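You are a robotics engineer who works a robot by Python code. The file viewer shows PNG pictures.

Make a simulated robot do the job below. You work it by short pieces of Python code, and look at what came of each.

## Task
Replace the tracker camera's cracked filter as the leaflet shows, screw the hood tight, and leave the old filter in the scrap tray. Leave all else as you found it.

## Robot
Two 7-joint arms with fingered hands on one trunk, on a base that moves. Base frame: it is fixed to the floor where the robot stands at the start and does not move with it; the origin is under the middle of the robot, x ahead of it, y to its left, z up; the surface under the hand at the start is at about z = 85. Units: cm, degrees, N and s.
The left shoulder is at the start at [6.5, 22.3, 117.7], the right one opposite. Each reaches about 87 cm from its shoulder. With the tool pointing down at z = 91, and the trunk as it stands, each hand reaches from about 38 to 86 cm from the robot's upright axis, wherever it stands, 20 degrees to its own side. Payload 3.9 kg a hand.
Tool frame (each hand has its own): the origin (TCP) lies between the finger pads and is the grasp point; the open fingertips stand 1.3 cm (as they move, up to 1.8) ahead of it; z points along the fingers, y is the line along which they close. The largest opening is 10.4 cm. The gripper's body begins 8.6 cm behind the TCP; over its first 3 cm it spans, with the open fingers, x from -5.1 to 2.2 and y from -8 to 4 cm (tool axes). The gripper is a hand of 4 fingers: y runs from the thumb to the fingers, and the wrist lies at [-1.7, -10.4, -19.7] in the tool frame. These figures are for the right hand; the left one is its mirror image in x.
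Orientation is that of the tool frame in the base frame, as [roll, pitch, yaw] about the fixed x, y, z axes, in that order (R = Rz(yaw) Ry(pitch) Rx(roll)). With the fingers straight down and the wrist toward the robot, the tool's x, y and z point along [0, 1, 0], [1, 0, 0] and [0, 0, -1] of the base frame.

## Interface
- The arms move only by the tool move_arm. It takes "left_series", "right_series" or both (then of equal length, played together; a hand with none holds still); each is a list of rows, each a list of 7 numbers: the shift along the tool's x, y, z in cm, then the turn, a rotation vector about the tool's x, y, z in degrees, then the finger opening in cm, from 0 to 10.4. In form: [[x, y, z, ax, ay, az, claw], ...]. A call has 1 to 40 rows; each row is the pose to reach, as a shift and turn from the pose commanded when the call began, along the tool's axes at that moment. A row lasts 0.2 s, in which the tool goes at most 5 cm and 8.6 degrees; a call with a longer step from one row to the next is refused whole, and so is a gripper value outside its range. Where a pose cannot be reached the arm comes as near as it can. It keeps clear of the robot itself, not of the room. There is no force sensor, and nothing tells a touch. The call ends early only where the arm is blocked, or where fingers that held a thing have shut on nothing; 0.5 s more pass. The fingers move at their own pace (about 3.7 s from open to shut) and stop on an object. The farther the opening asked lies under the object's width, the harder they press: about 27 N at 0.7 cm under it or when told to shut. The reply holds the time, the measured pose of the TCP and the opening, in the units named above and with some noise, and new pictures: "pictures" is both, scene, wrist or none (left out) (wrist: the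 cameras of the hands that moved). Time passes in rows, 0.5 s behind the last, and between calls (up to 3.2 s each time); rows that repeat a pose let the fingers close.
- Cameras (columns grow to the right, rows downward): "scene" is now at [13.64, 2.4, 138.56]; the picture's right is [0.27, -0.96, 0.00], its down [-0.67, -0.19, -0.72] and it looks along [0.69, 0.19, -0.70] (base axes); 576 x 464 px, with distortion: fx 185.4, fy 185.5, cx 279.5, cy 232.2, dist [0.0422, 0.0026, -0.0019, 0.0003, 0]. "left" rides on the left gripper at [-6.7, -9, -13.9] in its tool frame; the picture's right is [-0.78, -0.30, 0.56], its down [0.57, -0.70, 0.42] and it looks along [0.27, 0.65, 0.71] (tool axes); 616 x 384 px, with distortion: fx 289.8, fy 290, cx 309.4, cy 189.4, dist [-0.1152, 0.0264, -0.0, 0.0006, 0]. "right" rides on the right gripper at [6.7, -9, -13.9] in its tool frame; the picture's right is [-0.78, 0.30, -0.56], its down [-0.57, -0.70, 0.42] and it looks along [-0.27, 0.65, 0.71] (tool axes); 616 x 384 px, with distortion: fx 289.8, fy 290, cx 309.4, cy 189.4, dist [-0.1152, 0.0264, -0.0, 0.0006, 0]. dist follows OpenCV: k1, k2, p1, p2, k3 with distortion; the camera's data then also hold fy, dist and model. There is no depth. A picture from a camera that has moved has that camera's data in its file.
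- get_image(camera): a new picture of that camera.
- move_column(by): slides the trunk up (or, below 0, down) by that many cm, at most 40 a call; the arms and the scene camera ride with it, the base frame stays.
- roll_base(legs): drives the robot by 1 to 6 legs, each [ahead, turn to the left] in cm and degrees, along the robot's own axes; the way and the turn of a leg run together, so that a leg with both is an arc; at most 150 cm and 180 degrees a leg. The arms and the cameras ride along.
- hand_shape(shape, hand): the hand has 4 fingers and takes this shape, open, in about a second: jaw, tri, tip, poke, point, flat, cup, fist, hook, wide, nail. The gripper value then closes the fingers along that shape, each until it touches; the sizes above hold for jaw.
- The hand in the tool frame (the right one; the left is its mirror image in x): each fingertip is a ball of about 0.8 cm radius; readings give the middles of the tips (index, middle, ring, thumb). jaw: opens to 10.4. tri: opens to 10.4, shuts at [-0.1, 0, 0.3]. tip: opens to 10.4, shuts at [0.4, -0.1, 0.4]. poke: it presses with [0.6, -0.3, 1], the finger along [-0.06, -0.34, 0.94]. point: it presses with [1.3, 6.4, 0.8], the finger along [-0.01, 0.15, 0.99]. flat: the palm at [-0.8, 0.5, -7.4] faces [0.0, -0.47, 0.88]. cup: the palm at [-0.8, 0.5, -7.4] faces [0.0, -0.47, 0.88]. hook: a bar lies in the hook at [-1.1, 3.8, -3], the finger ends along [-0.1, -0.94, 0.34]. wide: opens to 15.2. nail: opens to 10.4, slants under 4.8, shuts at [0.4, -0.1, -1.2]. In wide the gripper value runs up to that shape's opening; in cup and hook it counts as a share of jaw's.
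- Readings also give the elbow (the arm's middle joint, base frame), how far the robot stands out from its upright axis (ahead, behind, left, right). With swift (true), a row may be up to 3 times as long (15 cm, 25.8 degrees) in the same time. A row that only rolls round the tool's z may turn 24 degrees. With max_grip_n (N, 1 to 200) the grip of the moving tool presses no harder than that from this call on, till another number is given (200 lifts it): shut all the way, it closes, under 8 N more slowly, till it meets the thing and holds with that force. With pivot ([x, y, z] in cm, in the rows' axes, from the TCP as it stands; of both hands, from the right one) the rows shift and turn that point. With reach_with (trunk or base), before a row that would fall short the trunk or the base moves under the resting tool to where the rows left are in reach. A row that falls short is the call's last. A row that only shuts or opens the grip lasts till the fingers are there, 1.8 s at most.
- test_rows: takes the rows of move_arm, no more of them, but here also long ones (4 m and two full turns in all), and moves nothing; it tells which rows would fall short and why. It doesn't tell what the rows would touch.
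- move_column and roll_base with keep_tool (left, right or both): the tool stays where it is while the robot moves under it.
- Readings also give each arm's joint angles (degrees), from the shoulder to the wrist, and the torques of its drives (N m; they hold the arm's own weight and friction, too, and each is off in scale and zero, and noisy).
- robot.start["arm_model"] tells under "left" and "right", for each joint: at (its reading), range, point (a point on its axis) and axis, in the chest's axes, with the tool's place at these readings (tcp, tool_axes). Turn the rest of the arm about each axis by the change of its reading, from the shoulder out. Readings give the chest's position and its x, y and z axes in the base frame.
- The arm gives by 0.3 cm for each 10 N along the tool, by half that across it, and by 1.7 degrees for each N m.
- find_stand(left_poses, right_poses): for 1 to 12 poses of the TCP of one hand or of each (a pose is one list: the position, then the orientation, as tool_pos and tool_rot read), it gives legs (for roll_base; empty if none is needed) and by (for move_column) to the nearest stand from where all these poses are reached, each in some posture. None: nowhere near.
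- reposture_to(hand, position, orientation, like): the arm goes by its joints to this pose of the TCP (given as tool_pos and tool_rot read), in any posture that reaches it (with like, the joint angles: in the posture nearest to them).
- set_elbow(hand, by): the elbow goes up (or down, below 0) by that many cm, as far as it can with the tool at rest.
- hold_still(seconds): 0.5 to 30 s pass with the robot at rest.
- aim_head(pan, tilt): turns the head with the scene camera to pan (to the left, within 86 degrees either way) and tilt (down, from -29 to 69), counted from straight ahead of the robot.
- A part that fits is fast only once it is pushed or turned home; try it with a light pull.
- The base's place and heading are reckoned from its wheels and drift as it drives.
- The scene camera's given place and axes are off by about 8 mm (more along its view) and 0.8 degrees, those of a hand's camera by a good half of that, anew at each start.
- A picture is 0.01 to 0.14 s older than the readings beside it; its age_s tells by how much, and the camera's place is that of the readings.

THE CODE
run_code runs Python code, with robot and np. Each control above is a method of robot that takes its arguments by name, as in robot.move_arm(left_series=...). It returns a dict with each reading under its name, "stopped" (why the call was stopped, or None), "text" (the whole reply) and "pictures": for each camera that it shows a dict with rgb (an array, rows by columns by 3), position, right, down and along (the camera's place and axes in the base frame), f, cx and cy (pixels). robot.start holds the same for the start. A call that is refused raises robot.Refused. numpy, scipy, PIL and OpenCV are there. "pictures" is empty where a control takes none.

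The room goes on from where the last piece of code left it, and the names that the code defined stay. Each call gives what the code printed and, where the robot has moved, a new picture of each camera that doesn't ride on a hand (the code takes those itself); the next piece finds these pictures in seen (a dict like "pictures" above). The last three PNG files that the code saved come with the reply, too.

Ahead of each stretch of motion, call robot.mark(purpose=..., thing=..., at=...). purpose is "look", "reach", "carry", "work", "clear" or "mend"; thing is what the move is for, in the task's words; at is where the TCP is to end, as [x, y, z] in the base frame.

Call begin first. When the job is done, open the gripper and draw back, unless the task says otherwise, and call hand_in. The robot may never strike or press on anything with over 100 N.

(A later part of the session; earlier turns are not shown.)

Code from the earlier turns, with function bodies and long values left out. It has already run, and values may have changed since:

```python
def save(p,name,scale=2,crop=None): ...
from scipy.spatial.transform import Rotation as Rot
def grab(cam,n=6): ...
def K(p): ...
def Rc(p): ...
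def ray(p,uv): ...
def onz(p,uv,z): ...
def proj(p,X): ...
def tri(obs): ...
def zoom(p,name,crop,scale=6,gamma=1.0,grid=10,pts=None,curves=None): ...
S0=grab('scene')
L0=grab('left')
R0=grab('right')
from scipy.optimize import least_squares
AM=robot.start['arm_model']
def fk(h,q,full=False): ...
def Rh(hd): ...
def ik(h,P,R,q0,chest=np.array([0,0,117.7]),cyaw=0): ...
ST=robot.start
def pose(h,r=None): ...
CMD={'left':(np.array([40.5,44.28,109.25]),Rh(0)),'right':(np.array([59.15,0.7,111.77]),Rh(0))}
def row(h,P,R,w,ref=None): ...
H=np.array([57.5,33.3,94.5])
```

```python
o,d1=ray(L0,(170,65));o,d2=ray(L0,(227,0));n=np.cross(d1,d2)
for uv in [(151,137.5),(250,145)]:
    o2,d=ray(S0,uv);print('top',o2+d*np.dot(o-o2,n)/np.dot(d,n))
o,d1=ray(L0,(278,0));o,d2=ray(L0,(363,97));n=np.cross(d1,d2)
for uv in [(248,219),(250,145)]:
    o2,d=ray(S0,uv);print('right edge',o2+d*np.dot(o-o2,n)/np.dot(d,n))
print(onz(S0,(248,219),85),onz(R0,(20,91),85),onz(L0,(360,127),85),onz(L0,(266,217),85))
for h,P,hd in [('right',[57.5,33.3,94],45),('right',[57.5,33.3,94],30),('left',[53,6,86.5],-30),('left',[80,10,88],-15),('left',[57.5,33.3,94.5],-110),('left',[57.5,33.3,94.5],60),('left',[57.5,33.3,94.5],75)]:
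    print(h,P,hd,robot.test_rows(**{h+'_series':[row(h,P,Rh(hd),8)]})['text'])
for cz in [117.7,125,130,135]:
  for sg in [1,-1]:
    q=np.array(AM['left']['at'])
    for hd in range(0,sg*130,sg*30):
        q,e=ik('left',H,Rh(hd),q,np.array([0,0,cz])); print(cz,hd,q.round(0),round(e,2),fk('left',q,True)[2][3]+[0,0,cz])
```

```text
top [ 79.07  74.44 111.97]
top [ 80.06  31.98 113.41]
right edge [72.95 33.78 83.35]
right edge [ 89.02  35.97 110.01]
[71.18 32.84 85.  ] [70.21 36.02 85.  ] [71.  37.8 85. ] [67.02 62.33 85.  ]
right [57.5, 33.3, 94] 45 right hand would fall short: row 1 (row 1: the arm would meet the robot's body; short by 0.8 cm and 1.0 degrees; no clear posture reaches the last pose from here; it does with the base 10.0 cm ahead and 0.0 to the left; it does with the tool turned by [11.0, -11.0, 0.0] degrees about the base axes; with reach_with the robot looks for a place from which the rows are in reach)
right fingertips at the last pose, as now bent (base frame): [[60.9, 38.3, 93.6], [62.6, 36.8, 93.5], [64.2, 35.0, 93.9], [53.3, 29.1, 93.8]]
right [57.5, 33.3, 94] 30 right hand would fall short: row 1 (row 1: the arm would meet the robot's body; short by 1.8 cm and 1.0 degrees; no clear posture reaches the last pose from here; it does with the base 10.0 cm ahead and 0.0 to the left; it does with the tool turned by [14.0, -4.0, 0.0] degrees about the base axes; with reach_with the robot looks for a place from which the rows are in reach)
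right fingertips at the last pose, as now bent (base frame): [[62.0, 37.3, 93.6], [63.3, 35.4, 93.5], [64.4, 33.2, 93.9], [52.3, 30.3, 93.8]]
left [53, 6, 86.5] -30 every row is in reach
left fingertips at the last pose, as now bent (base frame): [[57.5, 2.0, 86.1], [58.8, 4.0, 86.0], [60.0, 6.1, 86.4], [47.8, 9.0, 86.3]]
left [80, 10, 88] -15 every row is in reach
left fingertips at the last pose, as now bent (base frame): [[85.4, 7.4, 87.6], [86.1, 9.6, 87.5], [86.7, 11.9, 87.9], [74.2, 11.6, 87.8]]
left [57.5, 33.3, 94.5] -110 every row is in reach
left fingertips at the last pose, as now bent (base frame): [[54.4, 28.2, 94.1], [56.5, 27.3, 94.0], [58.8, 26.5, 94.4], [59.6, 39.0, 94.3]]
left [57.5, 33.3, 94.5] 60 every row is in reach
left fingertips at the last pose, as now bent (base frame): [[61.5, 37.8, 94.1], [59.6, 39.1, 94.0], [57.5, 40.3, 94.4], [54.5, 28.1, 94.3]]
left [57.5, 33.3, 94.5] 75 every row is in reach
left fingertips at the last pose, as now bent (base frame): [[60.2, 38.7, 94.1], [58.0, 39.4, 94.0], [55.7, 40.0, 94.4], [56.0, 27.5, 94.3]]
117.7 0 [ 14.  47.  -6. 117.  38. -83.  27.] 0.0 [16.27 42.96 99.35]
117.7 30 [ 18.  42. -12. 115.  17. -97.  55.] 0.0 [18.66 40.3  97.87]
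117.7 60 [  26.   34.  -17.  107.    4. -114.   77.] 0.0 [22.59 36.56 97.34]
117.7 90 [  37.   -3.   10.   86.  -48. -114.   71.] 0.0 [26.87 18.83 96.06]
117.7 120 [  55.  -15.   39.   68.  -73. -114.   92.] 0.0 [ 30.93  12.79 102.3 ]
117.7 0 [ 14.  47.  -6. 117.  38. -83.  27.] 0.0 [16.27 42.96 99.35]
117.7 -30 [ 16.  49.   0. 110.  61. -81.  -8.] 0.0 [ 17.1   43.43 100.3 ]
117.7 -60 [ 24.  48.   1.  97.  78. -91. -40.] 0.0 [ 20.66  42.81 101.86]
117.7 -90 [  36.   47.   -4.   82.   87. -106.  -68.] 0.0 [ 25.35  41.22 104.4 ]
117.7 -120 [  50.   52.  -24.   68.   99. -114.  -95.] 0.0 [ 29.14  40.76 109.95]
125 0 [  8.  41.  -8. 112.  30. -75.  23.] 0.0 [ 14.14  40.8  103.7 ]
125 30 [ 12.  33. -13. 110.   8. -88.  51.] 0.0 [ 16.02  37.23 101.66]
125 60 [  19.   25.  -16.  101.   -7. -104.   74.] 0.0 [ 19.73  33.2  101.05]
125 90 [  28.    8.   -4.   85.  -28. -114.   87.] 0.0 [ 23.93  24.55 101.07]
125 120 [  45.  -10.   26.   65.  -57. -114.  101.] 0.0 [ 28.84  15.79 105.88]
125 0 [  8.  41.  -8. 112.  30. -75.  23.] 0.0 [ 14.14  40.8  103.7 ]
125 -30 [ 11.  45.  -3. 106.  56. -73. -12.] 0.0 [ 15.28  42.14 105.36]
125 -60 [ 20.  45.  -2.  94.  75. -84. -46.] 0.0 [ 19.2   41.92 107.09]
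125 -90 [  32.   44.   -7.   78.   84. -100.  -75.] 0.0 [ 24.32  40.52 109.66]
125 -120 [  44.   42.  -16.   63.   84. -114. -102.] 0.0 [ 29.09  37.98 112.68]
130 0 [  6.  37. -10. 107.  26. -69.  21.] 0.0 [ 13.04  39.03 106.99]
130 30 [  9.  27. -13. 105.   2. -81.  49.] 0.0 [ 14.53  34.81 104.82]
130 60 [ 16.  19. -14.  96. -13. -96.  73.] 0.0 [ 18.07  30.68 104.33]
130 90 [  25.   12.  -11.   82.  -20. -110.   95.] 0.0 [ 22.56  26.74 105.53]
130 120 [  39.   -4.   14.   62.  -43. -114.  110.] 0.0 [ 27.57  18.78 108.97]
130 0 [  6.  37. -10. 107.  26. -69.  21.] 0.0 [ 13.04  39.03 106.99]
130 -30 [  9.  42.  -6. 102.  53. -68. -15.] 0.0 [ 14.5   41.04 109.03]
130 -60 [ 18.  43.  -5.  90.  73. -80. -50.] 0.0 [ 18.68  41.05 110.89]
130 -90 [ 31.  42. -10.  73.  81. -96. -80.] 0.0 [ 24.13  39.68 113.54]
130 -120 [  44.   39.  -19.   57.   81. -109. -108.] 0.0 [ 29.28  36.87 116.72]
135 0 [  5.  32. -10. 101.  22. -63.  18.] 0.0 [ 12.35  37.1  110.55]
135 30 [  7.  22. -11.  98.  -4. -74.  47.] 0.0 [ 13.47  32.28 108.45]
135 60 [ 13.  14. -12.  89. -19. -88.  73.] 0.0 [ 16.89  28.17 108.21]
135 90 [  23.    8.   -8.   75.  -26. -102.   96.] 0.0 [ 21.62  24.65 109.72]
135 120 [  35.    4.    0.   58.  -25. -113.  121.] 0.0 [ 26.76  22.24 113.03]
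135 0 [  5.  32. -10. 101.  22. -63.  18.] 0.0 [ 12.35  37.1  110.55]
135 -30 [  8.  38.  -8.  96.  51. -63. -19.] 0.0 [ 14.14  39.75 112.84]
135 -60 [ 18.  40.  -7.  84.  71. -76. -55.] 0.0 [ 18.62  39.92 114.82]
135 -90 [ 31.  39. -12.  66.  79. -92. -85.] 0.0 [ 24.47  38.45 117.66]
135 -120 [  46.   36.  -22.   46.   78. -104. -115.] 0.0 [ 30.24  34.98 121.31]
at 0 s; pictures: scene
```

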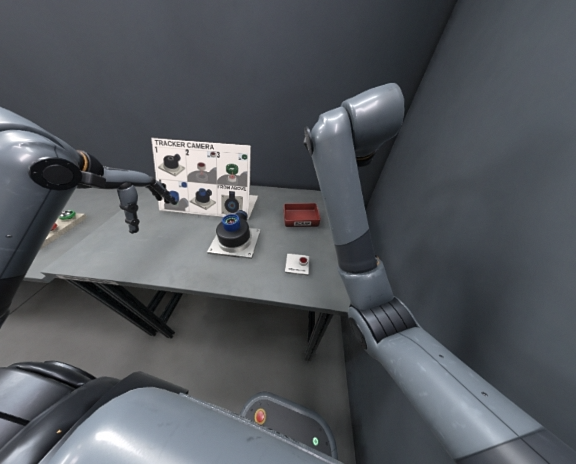

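```python
from scipy.spatial.transform import Slerp
W={'left':10.4,'right':10.4}
LAST=robot.start
LOG=[]
def hd_of(R): return np.degrees(np.arctan2(R[1,1],R[0,1]))
def show(r,h='left'):
    print('t',r['t'],'stopped',r['stopped'],'pos',r[h+'_tool_pos'],'rot',r[h+'_tool_rot'],'w',r[h+'_gripper_width'],'| cmd',CMD[h][0],round(hd_of(CMD[h][1]),1))
    print('  tips',r[h+'_fingertips'],'\n  q',r[h+'_joint angles'],'tau',r[h+'_joint torques'],'chest',r['chest position'])
def play(poses,h='left',**kw):
    global LAST
    rows=[row(h,P,R,w) for P,R,w in poses]
    r=robot.move_arm(**{h+'_series':rows},**kw)
    CMD[h]=(np.array(poses[-1][0],float),poses[-1][1]);W[h]=poses[-1][2];LAST=r;LOG.append((h,CMD[h],r))
    show(r,h)
    if r['stopped']: print(r['text'])
    return r
def path(wps,h='left',step=3.0,astep=7.5,start=None,ease=True,rnd=0.0):
    # wps: list of (P,R or heading,w); corners rounded over rnd cm
    P0,R0_,w0=start or (*CMD[h],W[h])
    pts=[(np.array(P0,float),R0_,w0)]+[(np.array(P,float),Rh(R) if np.isscalar(R) else R,w) for P,R,w in wps]
    s=[0]
    for a,b in zip(pts,pts[1:]):
        s.append(s[-1]+max(np.linalg.norm(a[0]-b[0])/step,np.degrees(Rot.from_matrix(a[1].T@b[1]).magnitude())/astep,1e-3))
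    s=np.array(s);L=s[-1]
    n=max(1,int(np.ceil(L+(1.0 if ease and L>0.5 else 0))))
    v=np.ones(n)
    if ease and n>2: v[0]=v[-1]=0.5
    u=np.cumsum(v)/v.sum()*L;u[-1]=L
    sl=Slerp(s,Rot.from_matrix([p[1] for p in pts]))
    Pf=lambda x:np.array([np.interp(x,s,[p[0][k] for p in pts]) for k in range(3)])
    out=[]
    for x in u:
        d=min(rnd/step,x,L-x)
        P=np.mean([Pf(x+e) for e in np.linspace(-d,d,9)],0)
        out.append((P,sl(min(x,L)).as_matrix(),float(np.interp(x,s,[p[2] for p in pts]))))
    return out
def go(wps,h='left',step=3.0,astep=7.5,rnd=0.0,extra=[],**kw):
    ps=path(wps,h,step,astep,rnd=rnd)
    ps+=[(ps[-1][0],ps[-1][1],w) for w in extra]
    return play(ps,h,**kw)
V={}
def snap(name,n=4,cam='left'):
    p=grab(cam,n);p['cmd']=CMD[cam];p['r']=LAST;V[name]=p
    zoom(p,'l.png',(0,0,616,384),2,0.7,grid=50);return p
L0['cmd']=CMD['left'];L0['r']=robot.start;V['0']=L0
robot.mark(purpose='reach',thing='hood',at=[57.5,33.3,94.5])
r=robot.hand_shape(shape='tri',hand='left');show(r);LAST=r
snap('0t')
go([((49.5,38,106.5),-45,9.5)])
snap('1')
```

```text
t 0.9 stopped None pos [40.5, 44.26, 109.27] rot [180.0, 0.1, 90.0] w 10.39 | cmd [ 40.5   44.28 109.25] -0.0
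  tips [[-1.21, 5.91, 0.34], [1.11, 6.03, 0.39], [3.0, -0.79, -4.88], [-0.05, -6.03, 0.19]] 
  q [-13.2, 59.9, 45.6, 135.0, 73.5, -96.9, 18.8] tau [5.62, 9.24, 3.93, 3.99, -0.63, 0.86, 0.22] chest [0.01, 0.07, 117.7]
t 2.7 stopped None pos [49.54, 38.15, 106.44] rot [-179.8, 0.1, 44.6] w 9.27 | cmd [ 49.5  38.  106.5] -45.0
  tips [[-1.19, 5.51, 0.36], [1.1, 5.52, 0.39], [2.97, -0.67, -5.39], [0.01, -5.56, 0.39]] 
  q [9.5, 67.7, 19.8, 114.5, 93.4, -90.3, -19.0] tau [9.6, 9.84, 5.11, 5.04, -0.3, 0.82, 0.21] chest [0.03, 0.07, 117.7]
at 3 s; pictures: scene, l.png
```

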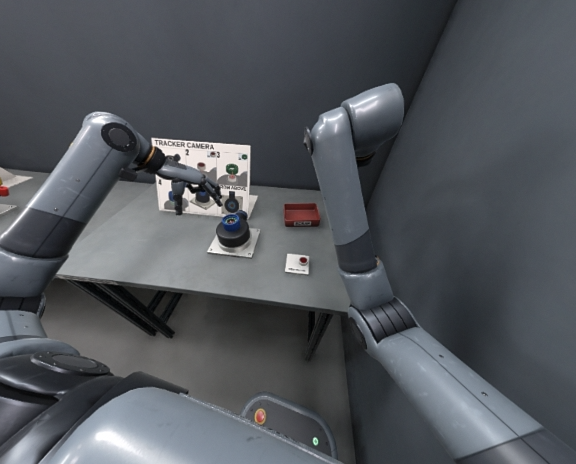

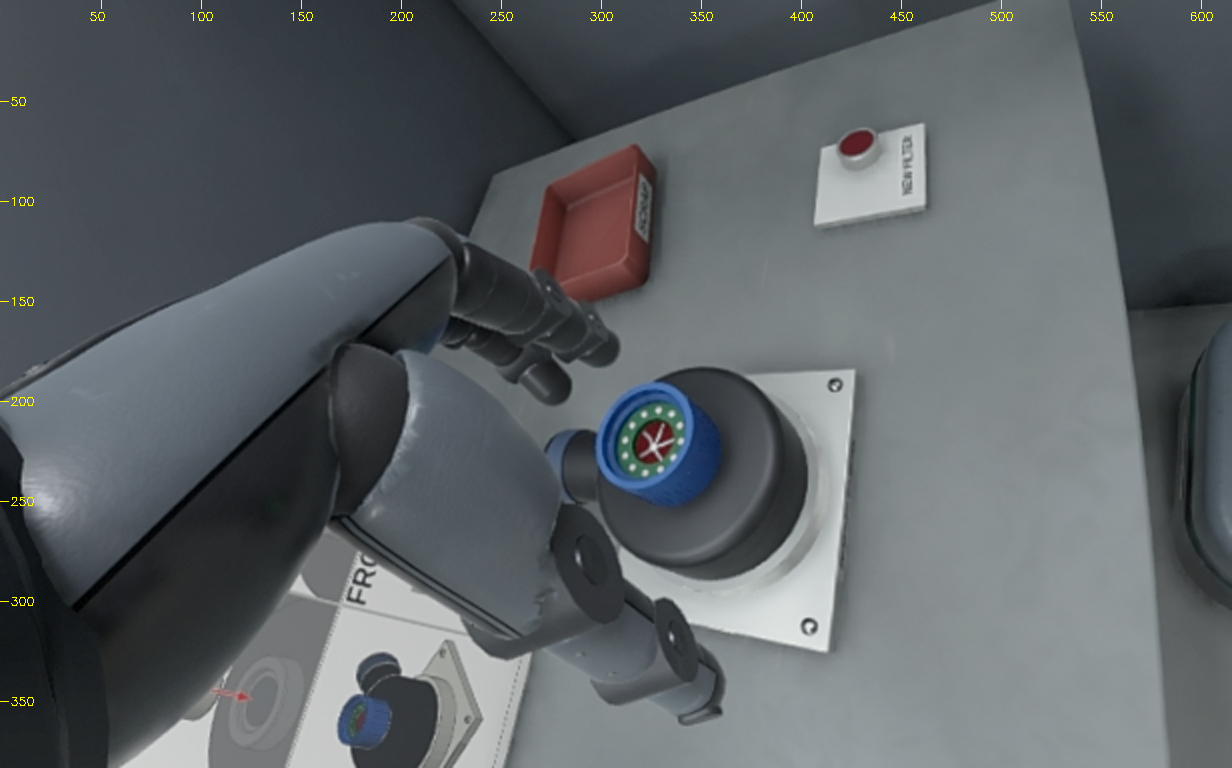

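```python
print(tri([(V['0'],(397.5,121.2)),(V['1'],(326.5,221.5))]))
print(tri([(V['0'],(395.7,114.2)),(V['1'],(321.5,217.5))]))
print(tri([(V['0'],(408.3,221.3)),(V['1'],(404.3,312.5))]))
print(tri([(V['0'],(494,146.7)),(V['1'],(417.3,191.7))]))
go([((57.3,33.3,101.5),-100,8.0)])
snap('2')
```

```text
(array([56.61, 33.7 , 95.83]), [0.03, 0.03])
(array([56.85, 33.5 , 96.66]), [0.06, 0.06])
(array([48.98, 39.91, 87.3 ]), [0.04, 0.04])
(array([51.07, 25.6 , 87.19]), [0.01, 0.01])
t 5.0 stopped None pos [57.38, 33.41, 101.39] rot [-179.8, 0.0, -10.0] w 7.95 | cmd [ 57.3  33.3 101.5] -100.0
  tips [[-1.11, 4.73, 0.4], [1.14, 4.8, 0.35], [2.97, -0.67, -5.39], [0.01, -4.93, 0.28]] 
  q [48.4, 60.6, -19.5, 78.2, 106.5, -106.1, -72.5] tau [16.33, 8.38, 4.92, 6.63, 0.11, 0.35, 0.28] chest [0.02, 0.07, 117.61]
at 5 s; pictures: scene, l.png
```

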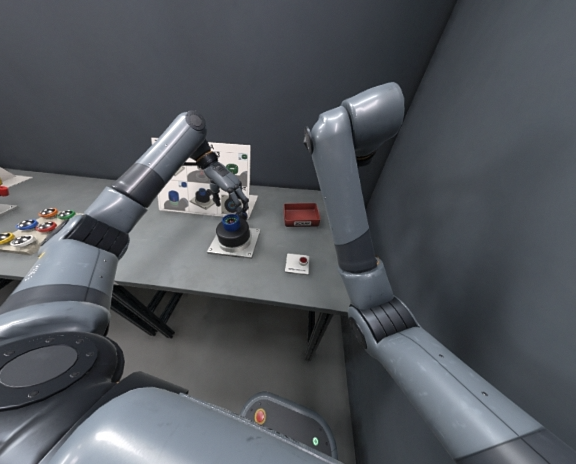

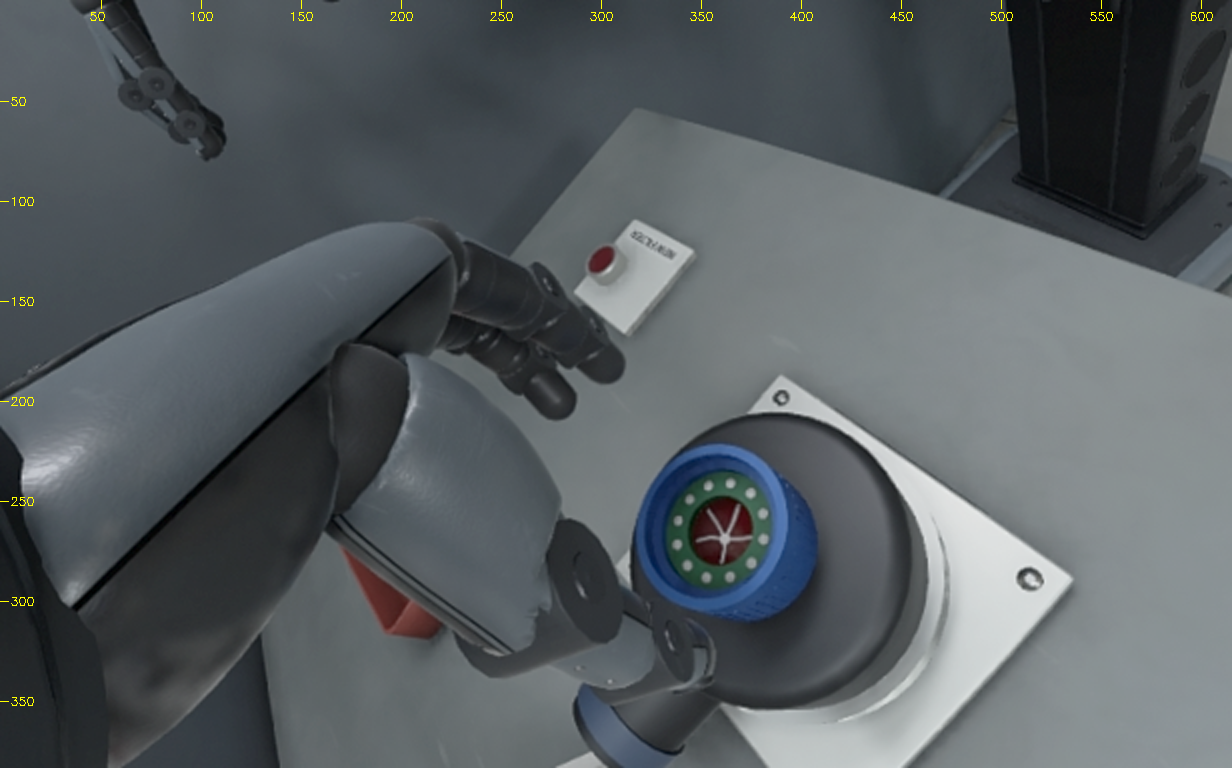

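```python
S1=grab('scene',8)
zoom(S1,'s.png',(150,172,255,250),11)
zoom(V['1'],'l1.png',(265,50,475,335),4,0.7)
zoom(V['2'],'l2.png',(275,100,545,384),4,0.7)
```

```text
at 5 s; pictures: s.png, l1.png, l2.png
```

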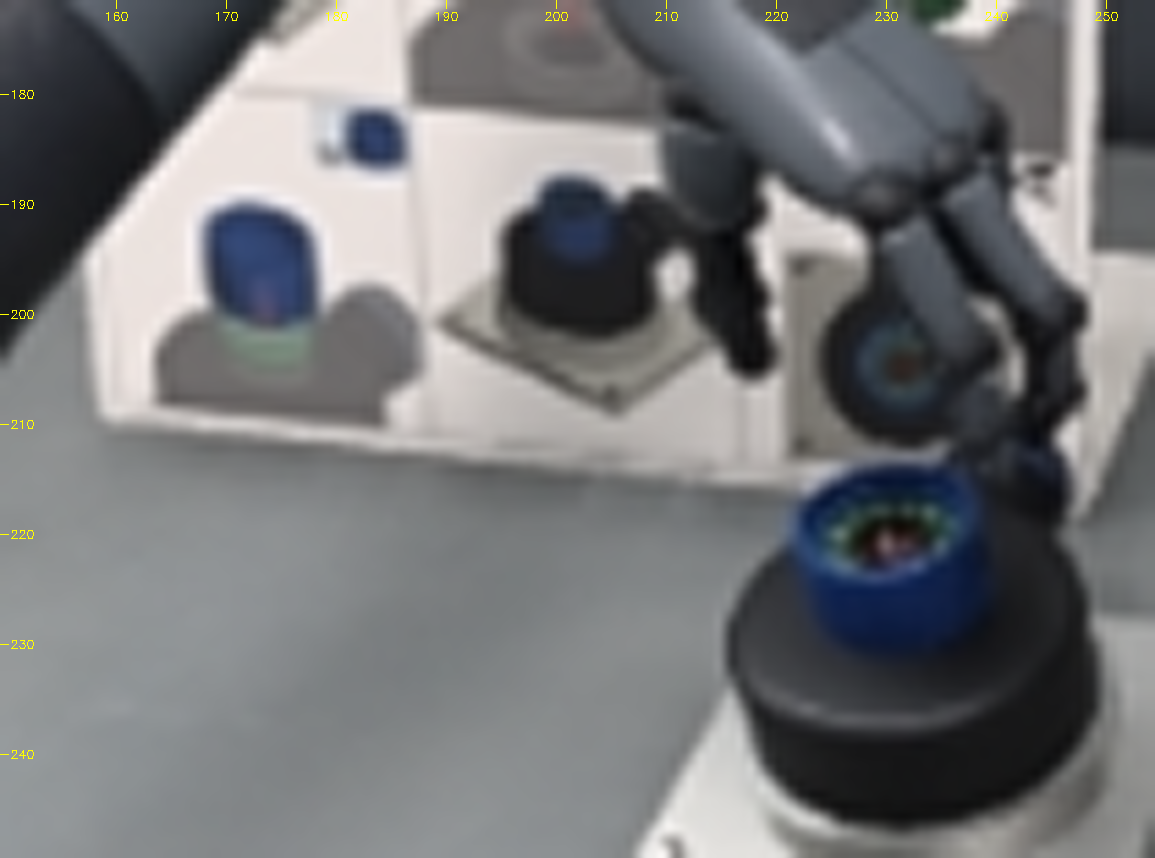

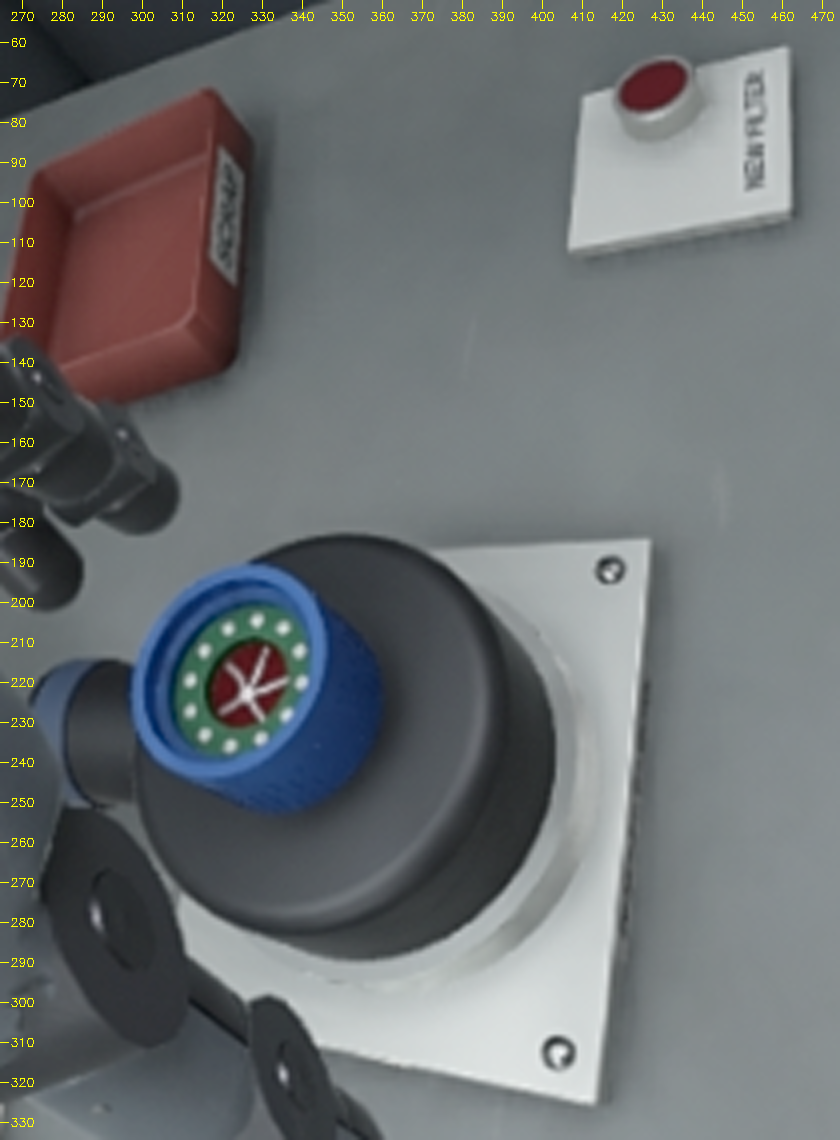

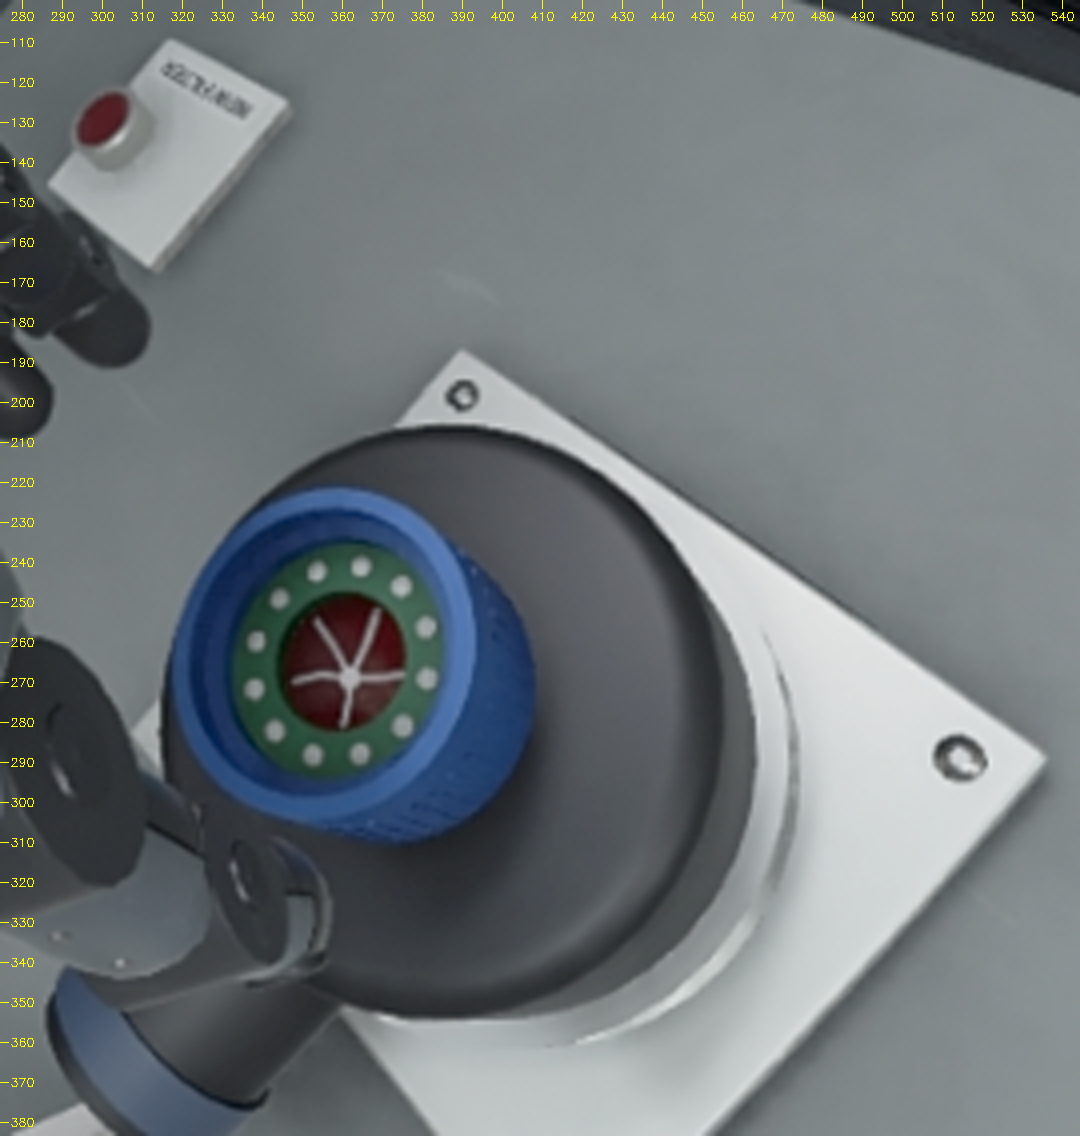

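```python
OBS={
 'sNL':{'0':(408.3,221.3),'1':(404.1,312.6),'2':(514.5,289.0)},
 'sNR':{'0':(494,146.7),'1':(417.0,191.9),'2':(390.0,198.4)},
 'cNL':{'0':(407.2,233.6),'1':(413.8,325.6),'2':(536.5,289.3)},
 'cNR':{'0':(508,146),'1':(427.3,184.2),'2':(390,186.6)},
 'crack':{'0':(397.5,121.2),'1':(326.4,222.6),'2':(362.1,269.0)},
 'cardFL':{'0':(554,69.3),'1':(406.3,112.2),'2':(312.8,166.7)},
 'cardFR':{'0':(599.5,28.3),'1':(410,73.3),'2':(286.2,145.3)},
 'cardNL':{'1':(462.5,103),'2':(346.8,125.2)},
 'cardNR':{'1':(461.7,60.8),'2':(316.8,108.8)},
 'newf':{'1':(427.7,70.8),'2':(300.2,129.3)},
}
def toolcam(p):
    P,R=pose('left',p['r']);return R.T@(p['position']-P),R.T@Rc(p)
for k in V: print(k,toolcam(V[k])[0],Rot.from_matrix(toolcam(V[k])[1]).as_euler('xyz',degrees=True))
TC=np.mean([toolcam(V[k])[0] for k in V],0);RC=Rot.from_matrix([toolcam(V[k])[1] for k in V]).mean().as_matrix()
PT=dict(V['0']);PT.update(position=TC,right=RC[:,0],down=RC[:,1],along=RC[:,2])
TIPS=[([-1.11,4.73,0.4],(302,181.3)),([1.14,4.8,0.35],(277.8,199.3)),([-1.19,5.51,0.36],(299,173)),([1.1,5.52,0.39],(275.5,192.3))]
def corr(p,m,e=np.zeros(6)):
    q=dict(p);R=Rot.from_matrix(Rc(p)).as_matrix();q['position']=p['position']+R@(m[:3]+e[:3])
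    R=R@Rot.from_rotvec(np.radians(m[3:]+e[3:])).as_matrix();q['right'],q['down'],q['along']=R.T;return q
def BA(usetips=True,sp=0.04,sr=0.06):
    global MM,EE,XX
    ks=sorted({k for o in OBS.values() for k in o});ns=list(OBS)
    X0=[tri([(V[k],uv) for k,uv in OBS[n].items()])[0] for n in ns]
    def un(x): return x[:6],x[6:6+6*len(ks)].reshape(-1,6),x[6+6*len(ks):].reshape(-1,3)
    def f(x):
        m,e,X=un(x);res=[m[:3]/0.4,m[3:]/0.45,(e[:,:3]/sp).ravel(),(e[:,3:]/sr).ravel()]
        for i,k in enumerate(ks):
            js=[j for j,n in enumerate(ns) if k in OBS[n]]
            res.append(((proj(corr(V[k],m,e[i]),X[js])-np.array([OBS[ns[j]][k] for j in js]))/0.35).ravel())
        if usetips: res.append(((proj(corr(PT,m),[t[0] for t in TIPS])-np.array([t[1] for t in TIPS]))/1.5).ravel())
        return np.concatenate(res)
    s=least_squares(f,np.r_[np.zeros(6+6*len(ks)),np.ravel(X0)]);m,e,X=un(s.x)
    sd=un(np.sqrt(np.diag(np.linalg.inv(s.jac.T@s.jac))))
    print('cost',2*s.cost,'dof',len(s.fun)-len(s.x),'m',m,'sd',sd[0])
    for n,x,d in zip(ns,X,sd[2]): print(' ',n,x,d)
    print(' tips res',(proj(corr(PT,m),[t[0] for t in TIPS])-np.array([t[1] for t in TIPS])).ravel())
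    MM=m;EE=dict(zip(ks,e));XX=dict(zip(ns,X))
def C(k): return corr(V[k],MM,EE.get(k,np.zeros(6)))
BA(False);BA(True)
print(proj(C('2'),[[53.13,0.65,111.63]]))
zoom(V['2'],'l2.png',(20,0,140,100),8,0.6,pts=proj(C('2'),[[53.13,0.65,111.63]]))
tp=np.array(LAST['left_fingertips'])
zoom(V['2'],'l1.png',(220,130,380,360),5,0.5,pts=proj(corr(PT,MM),tp))
```

```text
0 [ -6.66  -9.   -13.74] [  30.65  -33.98 -158.95]
0t [ -6.67  -9.01 -13.74] [  30.65  -33.99 -158.95]
1 [ -6.86  -8.95 -14.04] [  30.76  -33.87 -159.16]
2 [ -6.96  -8.84 -13.81] [  30.84  -33.94 -159.1 ]
cost 20.126684955143038 dof 24 m [-0.14  0.04  0.1  -0.49  0.13 -0.04] sd [0.24 0.25 0.31 0.32 0.19 0.3 ]
  sNL [49.2  40.23 86.34] [0.1  0.1  0.51]
  sNR [51.38 25.62 86.26] [0.1  0.1  0.51]
  cNL [47.94 41.23 85.96] [0.1  0.11 0.51]
  cNR [50.41 24.31 86.05] [0.09 0.1  0.51]
  crack [56.71 34.02 95.44] [0.15 0.1  0.47]
  cardFL [56.16 12.3  85.61] [0.18 0.22 0.52]
  cardFR [57.29  4.44 85.77] [0.23 0.29 0.53]
  cardNL [48.25 11.05 85.45] [0.15 0.25 0.54]
  cardNR [49.43  2.94 85.5 ] [0.2  0.35 0.56]
  newf [53.73  5.76 87.09] [0.21 0.32 0.54]
 tips res [ 1.47  0.84  1.19 -0.23  1.93  0.78  2.   -0.37]
cost 21.06162064074694 dof 32 m [-0.05  0.06  0.24 -0.51  0.16  0.03] sd [0.08 0.13 0.12 0.31 0.18 0.26]
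  sNL [49.19 40.21 86.23] [0.09 0.07 0.23]
  sNR [51.35 25.62 86.14] [0.07 0.1  0.25]
  cNL [47.94 41.21 85.84] [0.1  0.08 0.23]
  cNR [50.38 24.31 85.92] [0.07 0.1  0.25]
  crack [56.67 34.   95.32] [0.1  0.09 0.18]
  cardFL [56.11 12.32 85.48] [0.14 0.2  0.28]
  cardFR [57.24  4.47 85.63] [0.18 0.26 0.3 ]
  cardNL [48.21 11.07 85.31] [0.13 0.23 0.32]
  cardNR [49.39  2.98 85.35] [0.18 0.32 0.34]
  newf [53.69  5.8  86.95] [0.17 0.29 0.31]
 tips res [-0.03  0.46 -0.42 -0.45  0.43  0.36  0.41 -0.63]
[[164.83  -8.47]]
at 5 s; pictures: l2.png, l1.png
```

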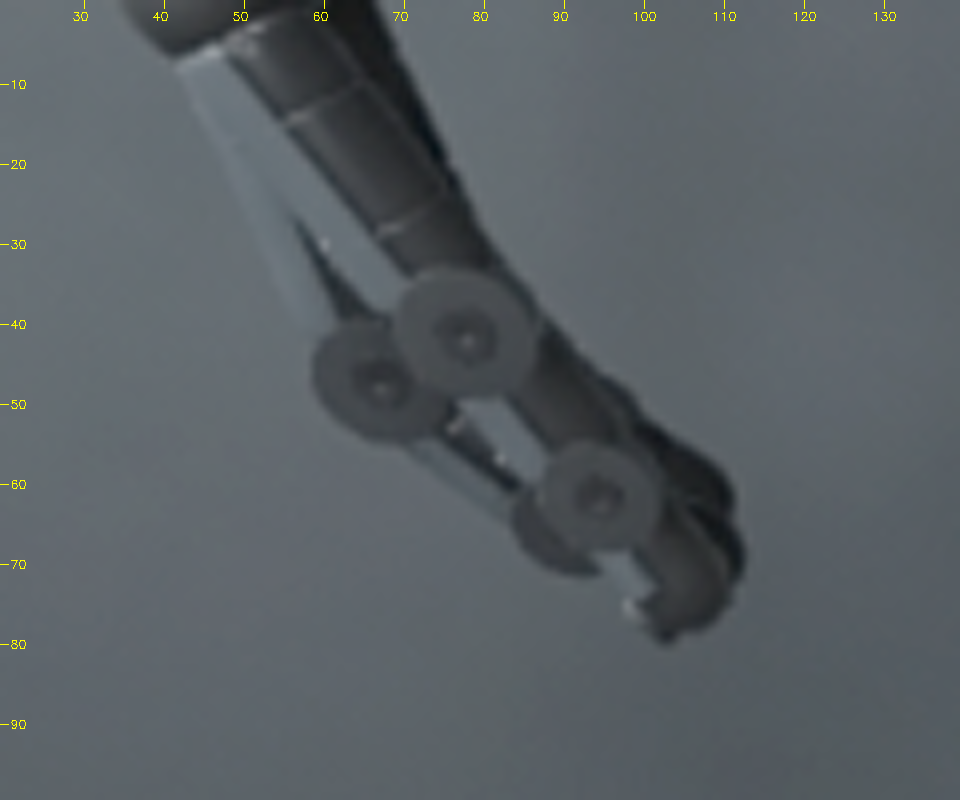

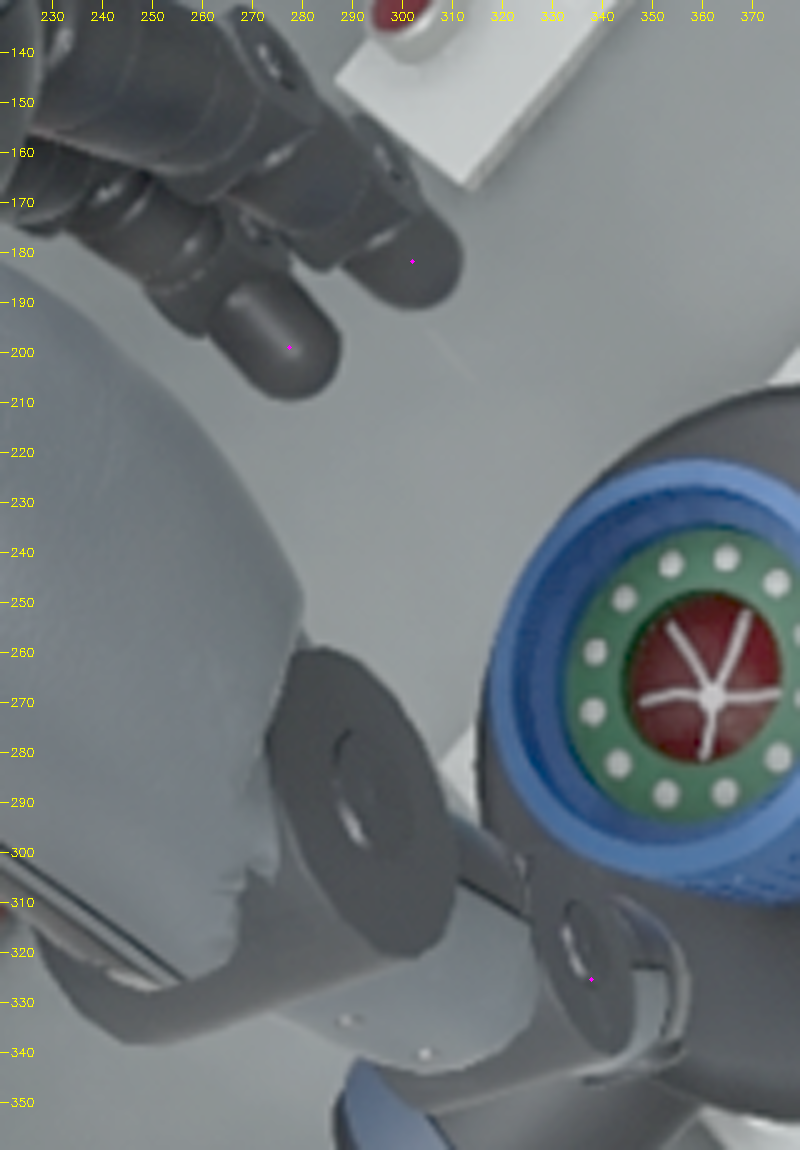

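```python
print(proj(C('2'),[[65.03,1.85,111.5]]))
for k in V:
    P,R=V[k]['cmd'];print(k,R.T@(V[k]['position']-P),Rot.from_matrix(R.T@Rc(V[k])).as_euler('xyz',degrees=True))
from scipy.ndimage import map_coordinates, gaussian_filter
def circ(c,r,n=72,a0=0,a1=360):
    a=np.radians(np.linspace(a0,a1,n,endpoint=False));return np.array(c)+r*np.c_[np.cos(a),np.sin(a),0*a]
def edgepts(p,c,r,a0=0,a1=360,n=60,win=2.5,fn=None,sign=0):
    im=p['rgb'].astype(float)
    uv=proj(p,circ(c,r,n,a0,a1));uv2=proj(p,circ(c,r,n,a0+0.5,a1+0.5));t=uv2-uv;t/=np.linalg.norm(t,axis=1)[:,None]
    nn=np.c_[t[:,1],-t[:,0]];cc=proj(p,c)[0];nn*=np.sign(((uv-cc)*nn).sum(1))[:,None]
    s=np.arange(-win,win+.01,0.1);out=[]
    ch=[gaussian_filter(im[...,k],0.5) for k in range(3)] if fn is None else [gaussian_filter(fn(im),0.5)]
    q=uv[:,None,:]+s[None,:,None]*nn[:,None,:]
    pr=np.array([map_coordinates(x,[q[...,1],q[...,0]],order=3) for x in ch])
    g=np.gradient(pr,axis=2)
    g=np.linalg.norm(g,axis=0) if sign==0 else sign*g[0]
    j=g.argmax(1)
    return np.array([q[i,j[i]] for i in range(n) if 0<j[i]<len(s)-1])
def fitcirc(obs,c,r,fix={}):
    rays=[ray(p,uv) for p,uvs in obs for uv in uvs];O=np.array([a for a,b in rays]);D=np.array([b for a,b in rays])
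    def f(x):
        X=O+D*((x[2]-O[:,2])/D[:,2])[:,None]
        return np.r_[np.linalg.norm(X[:,:2]-x[:2],axis=1)-x[3],[1000*(x[i]-v) for i,v in fix.items()]]
    x0=np.r_[c,r].astype(float)
    for i,v in fix.items(): x0[i]=v
    s=least_squares(f,x0,loss='soft_l1',f_scale=0.03);return s.x,round(float(np.median(np.abs(s.fun))),3)
man={'0':[(371.5,120),(403,93.7),(419.7,108),(388,134.2),(410,124.8),(381,102)],
     '1':[(297.3,223),(327,190.2),(346,212),(317,244)],
     '2':[(317.5,265),(358,221.3),(394,264),(353,305.5)]}
x,e=fitcirc([(C(k),v) for k,v in man.items()],[56.8,33.9,96.5],2.7);print('hood top',x,e)
HT=x
# LEDs
led2=[(353.7,242.3),(364.6,241.2),(374.8,246.2),(381,256.3),(381.2,269.2),(375,281),(364.3,288),(352.5,288.3),(343,282.3),(338,271.8),(338.4,259.8),(344.3,249.2)]
led1=[(321.4,206.5),(328.5,204.5),(335.2,206.5),(339.4,212),(339.8,220),(336.3,228),(329.7,234),(322,236),(315.4,233.3),(311.7,227.3),(311.8,219.6),(315.5,212.2)]
led0=[(402.5,106.8),(408.7,108.5),(411.8,113.2),(395.3,108.3),(389,112.3),(384.7,118),(383.8,124),(386.5,128.5)]
print('led',fitcirc([(C('0'),led0),(C('1'),led1),(C('2'),led2)],[56.8,33.9,96],1.5))
print('hood bottom',fitcirc([(C('0'),[(400,149.5),(388,145.5),(415,144.5),(426.5,128)]),(C('1'),[(335,252.7),(350,246.5),(360,226)]),(C('2'),[(374,310.2),(398,298),(408.3,272),(403,251)])],[56.8,33.9,93],2.7,fix={0:x[0],1:x[1],3:x[3]}))
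for k,nm,cr in [('0','l0.png',(350,85,440,160)),('1','l1.png',(270,180,370,260)),('2','l2.png',(300,210,420,320))]:
    zoom(V[k],nm,cr,8,0.7,curves=[proj(C(k),circ(x[:3],x[3])),proj(C(k),circ(x[:3]-[0,0,3],x[3]))])
```

```text
[[104.11  71.11]]
0 [ -6.66  -9.   -13.77] [  30.69  -33.89 -158.97]
0t [ -6.67  -9.01 -13.77] [  30.69  -33.9  -158.98]
1 [ -6.64  -9.03 -14.02] [  30.58  -33.71 -158.66]
2 [ -6.9   -8.92 -13.73] [  30.61  -33.87 -158.97]
hood top [56.52 33.84 96.9   2.94] 0.028
led (array([56.53, 33.84, 95.9 ,  1.75]), 0.013)
hood bottom (array([56.52, 33.84, 93.55,  2.94]), 0.029)
at 5 s; pictures: l0.png, l1.png, l2.png
```

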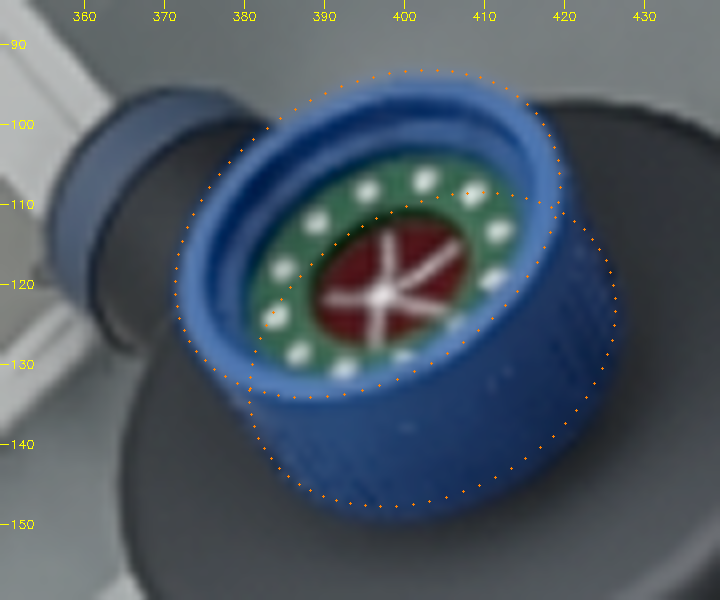

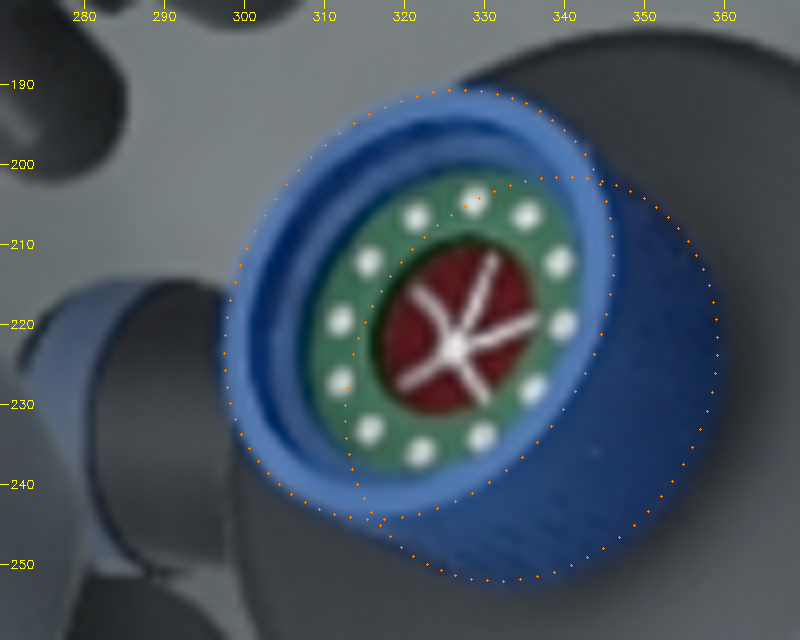

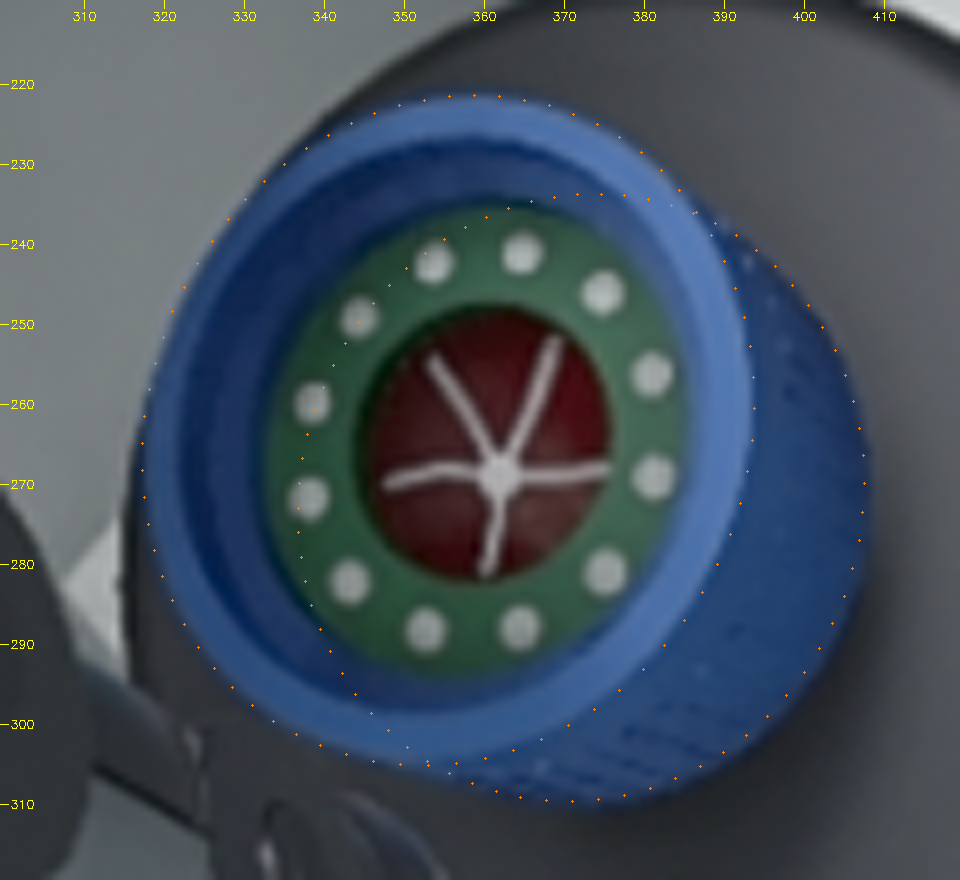

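```python
ob={'0':[(379,99.5),(370,103),(363,112),(361,121),(365,128)],'1':[(289,214.5),(283,221),(280.5,232),(281,243),(287,251)],'2':[(304,352),(311,362),(322,371),(335,376),(341,373)]}
rs=[ray(C(k),uv) for k,v in ob.items() for uv in v];O=np.array([a for a,b in rs]);D=np.array([b for a,b in rs])
def f(x):
    n=np.array([np.cos(x[4])*np.cos(0.148),np.cos(x[4])*np.sin(0.148),np.sin(x[4])])
    X=O+D*(((x[:3]-O)@n)/(D@n))[:,None];return (np.linalg.norm(X-x[:3],axis=1)-x[3])*np.abs(D@n)
def f2(x):
    n=np.array([np.cos(x[4])*np.cos(0.148),np.cos(x[4])*np.sin(0.148),np.sin(x[4])]);u=np.array([-np.sin(.148),np.cos(.148),0]);v=np.cross(n,u)
    a=np.linspace(0,2*np.pi,1500);X=x[:3]+x[3]*(np.outer(np.cos(a),u)+np.outer(np.sin(a),v))
    return np.concatenate([np.linalg.norm(proj(C(k),X)[:,None]-np.array(w)[None],axis=2).min(0) for k,w in ob.items()])
for el in [0,0.3,0.7]:
  for z in [91,94]:
    s=least_squares(f2,[65.5,35.2,z,2.2,el]);print(s.x,s.cost)
```

```text
[65.6  35.11 89.88  2.56 -0.02] 2.6279583468926844
[65.43 37.63 90.87  4.75  0.61] 52.08709559941932
[65.6  35.12 89.89  2.55 -0.02] 2.630194489999897
[ 74.45  47.02 110.36  24.08  -0.48] 131.26424296010774
[65.6  35.12 89.89  2.55 -0.02] 2.6301314980666177
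[72.91 44.26 83.19 12.69  0.87] 96.8275957306197
at 5 s; pictures: none, as the robot has not moved
```

```python
AX=np.array([56.52,33.84])
def A(z,d=(0,0)): return np.array([AX[0]+d[0],AX[1]+d[1],z])
robot.mark(purpose='reach',thing='hood',at=list(A(95.7)))
go([(A(99.3),-100,7.6),(A(95.7),-100,7.2)],step=1.8,rnd=0.6,extra=[4.8,4.8])
snap('3')
zoom(V['3'],'l1.png',(230,150,420,340),5,0.6,curves=[proj(C('3'),circ(HT[:3],HT[3]))])
```

```text
t 8.1 stopped None pos [56.46, 33.96, 95.59] rot [-180.0, 0.2, -10.0] w 4.89 | cmd [56.52 33.84 95.7 ] -100.0
  tips [[-0.99, 3.28, 0.39], [1.11, 3.47, 0.42], [3.02, -0.73, -6.06], [0.03, -3.31, 0.26]] 
  q [42.5, 60.8, -21.7, 79.6, 105.4, -100.7, -76.9] tau [16.28, 8.95, 5.22, 6.64, -0.02, 0.62, 0.2] chest [0.01, 0.07, 117.64]
at 8 s; pictures: scene, l.png, l1.png
```

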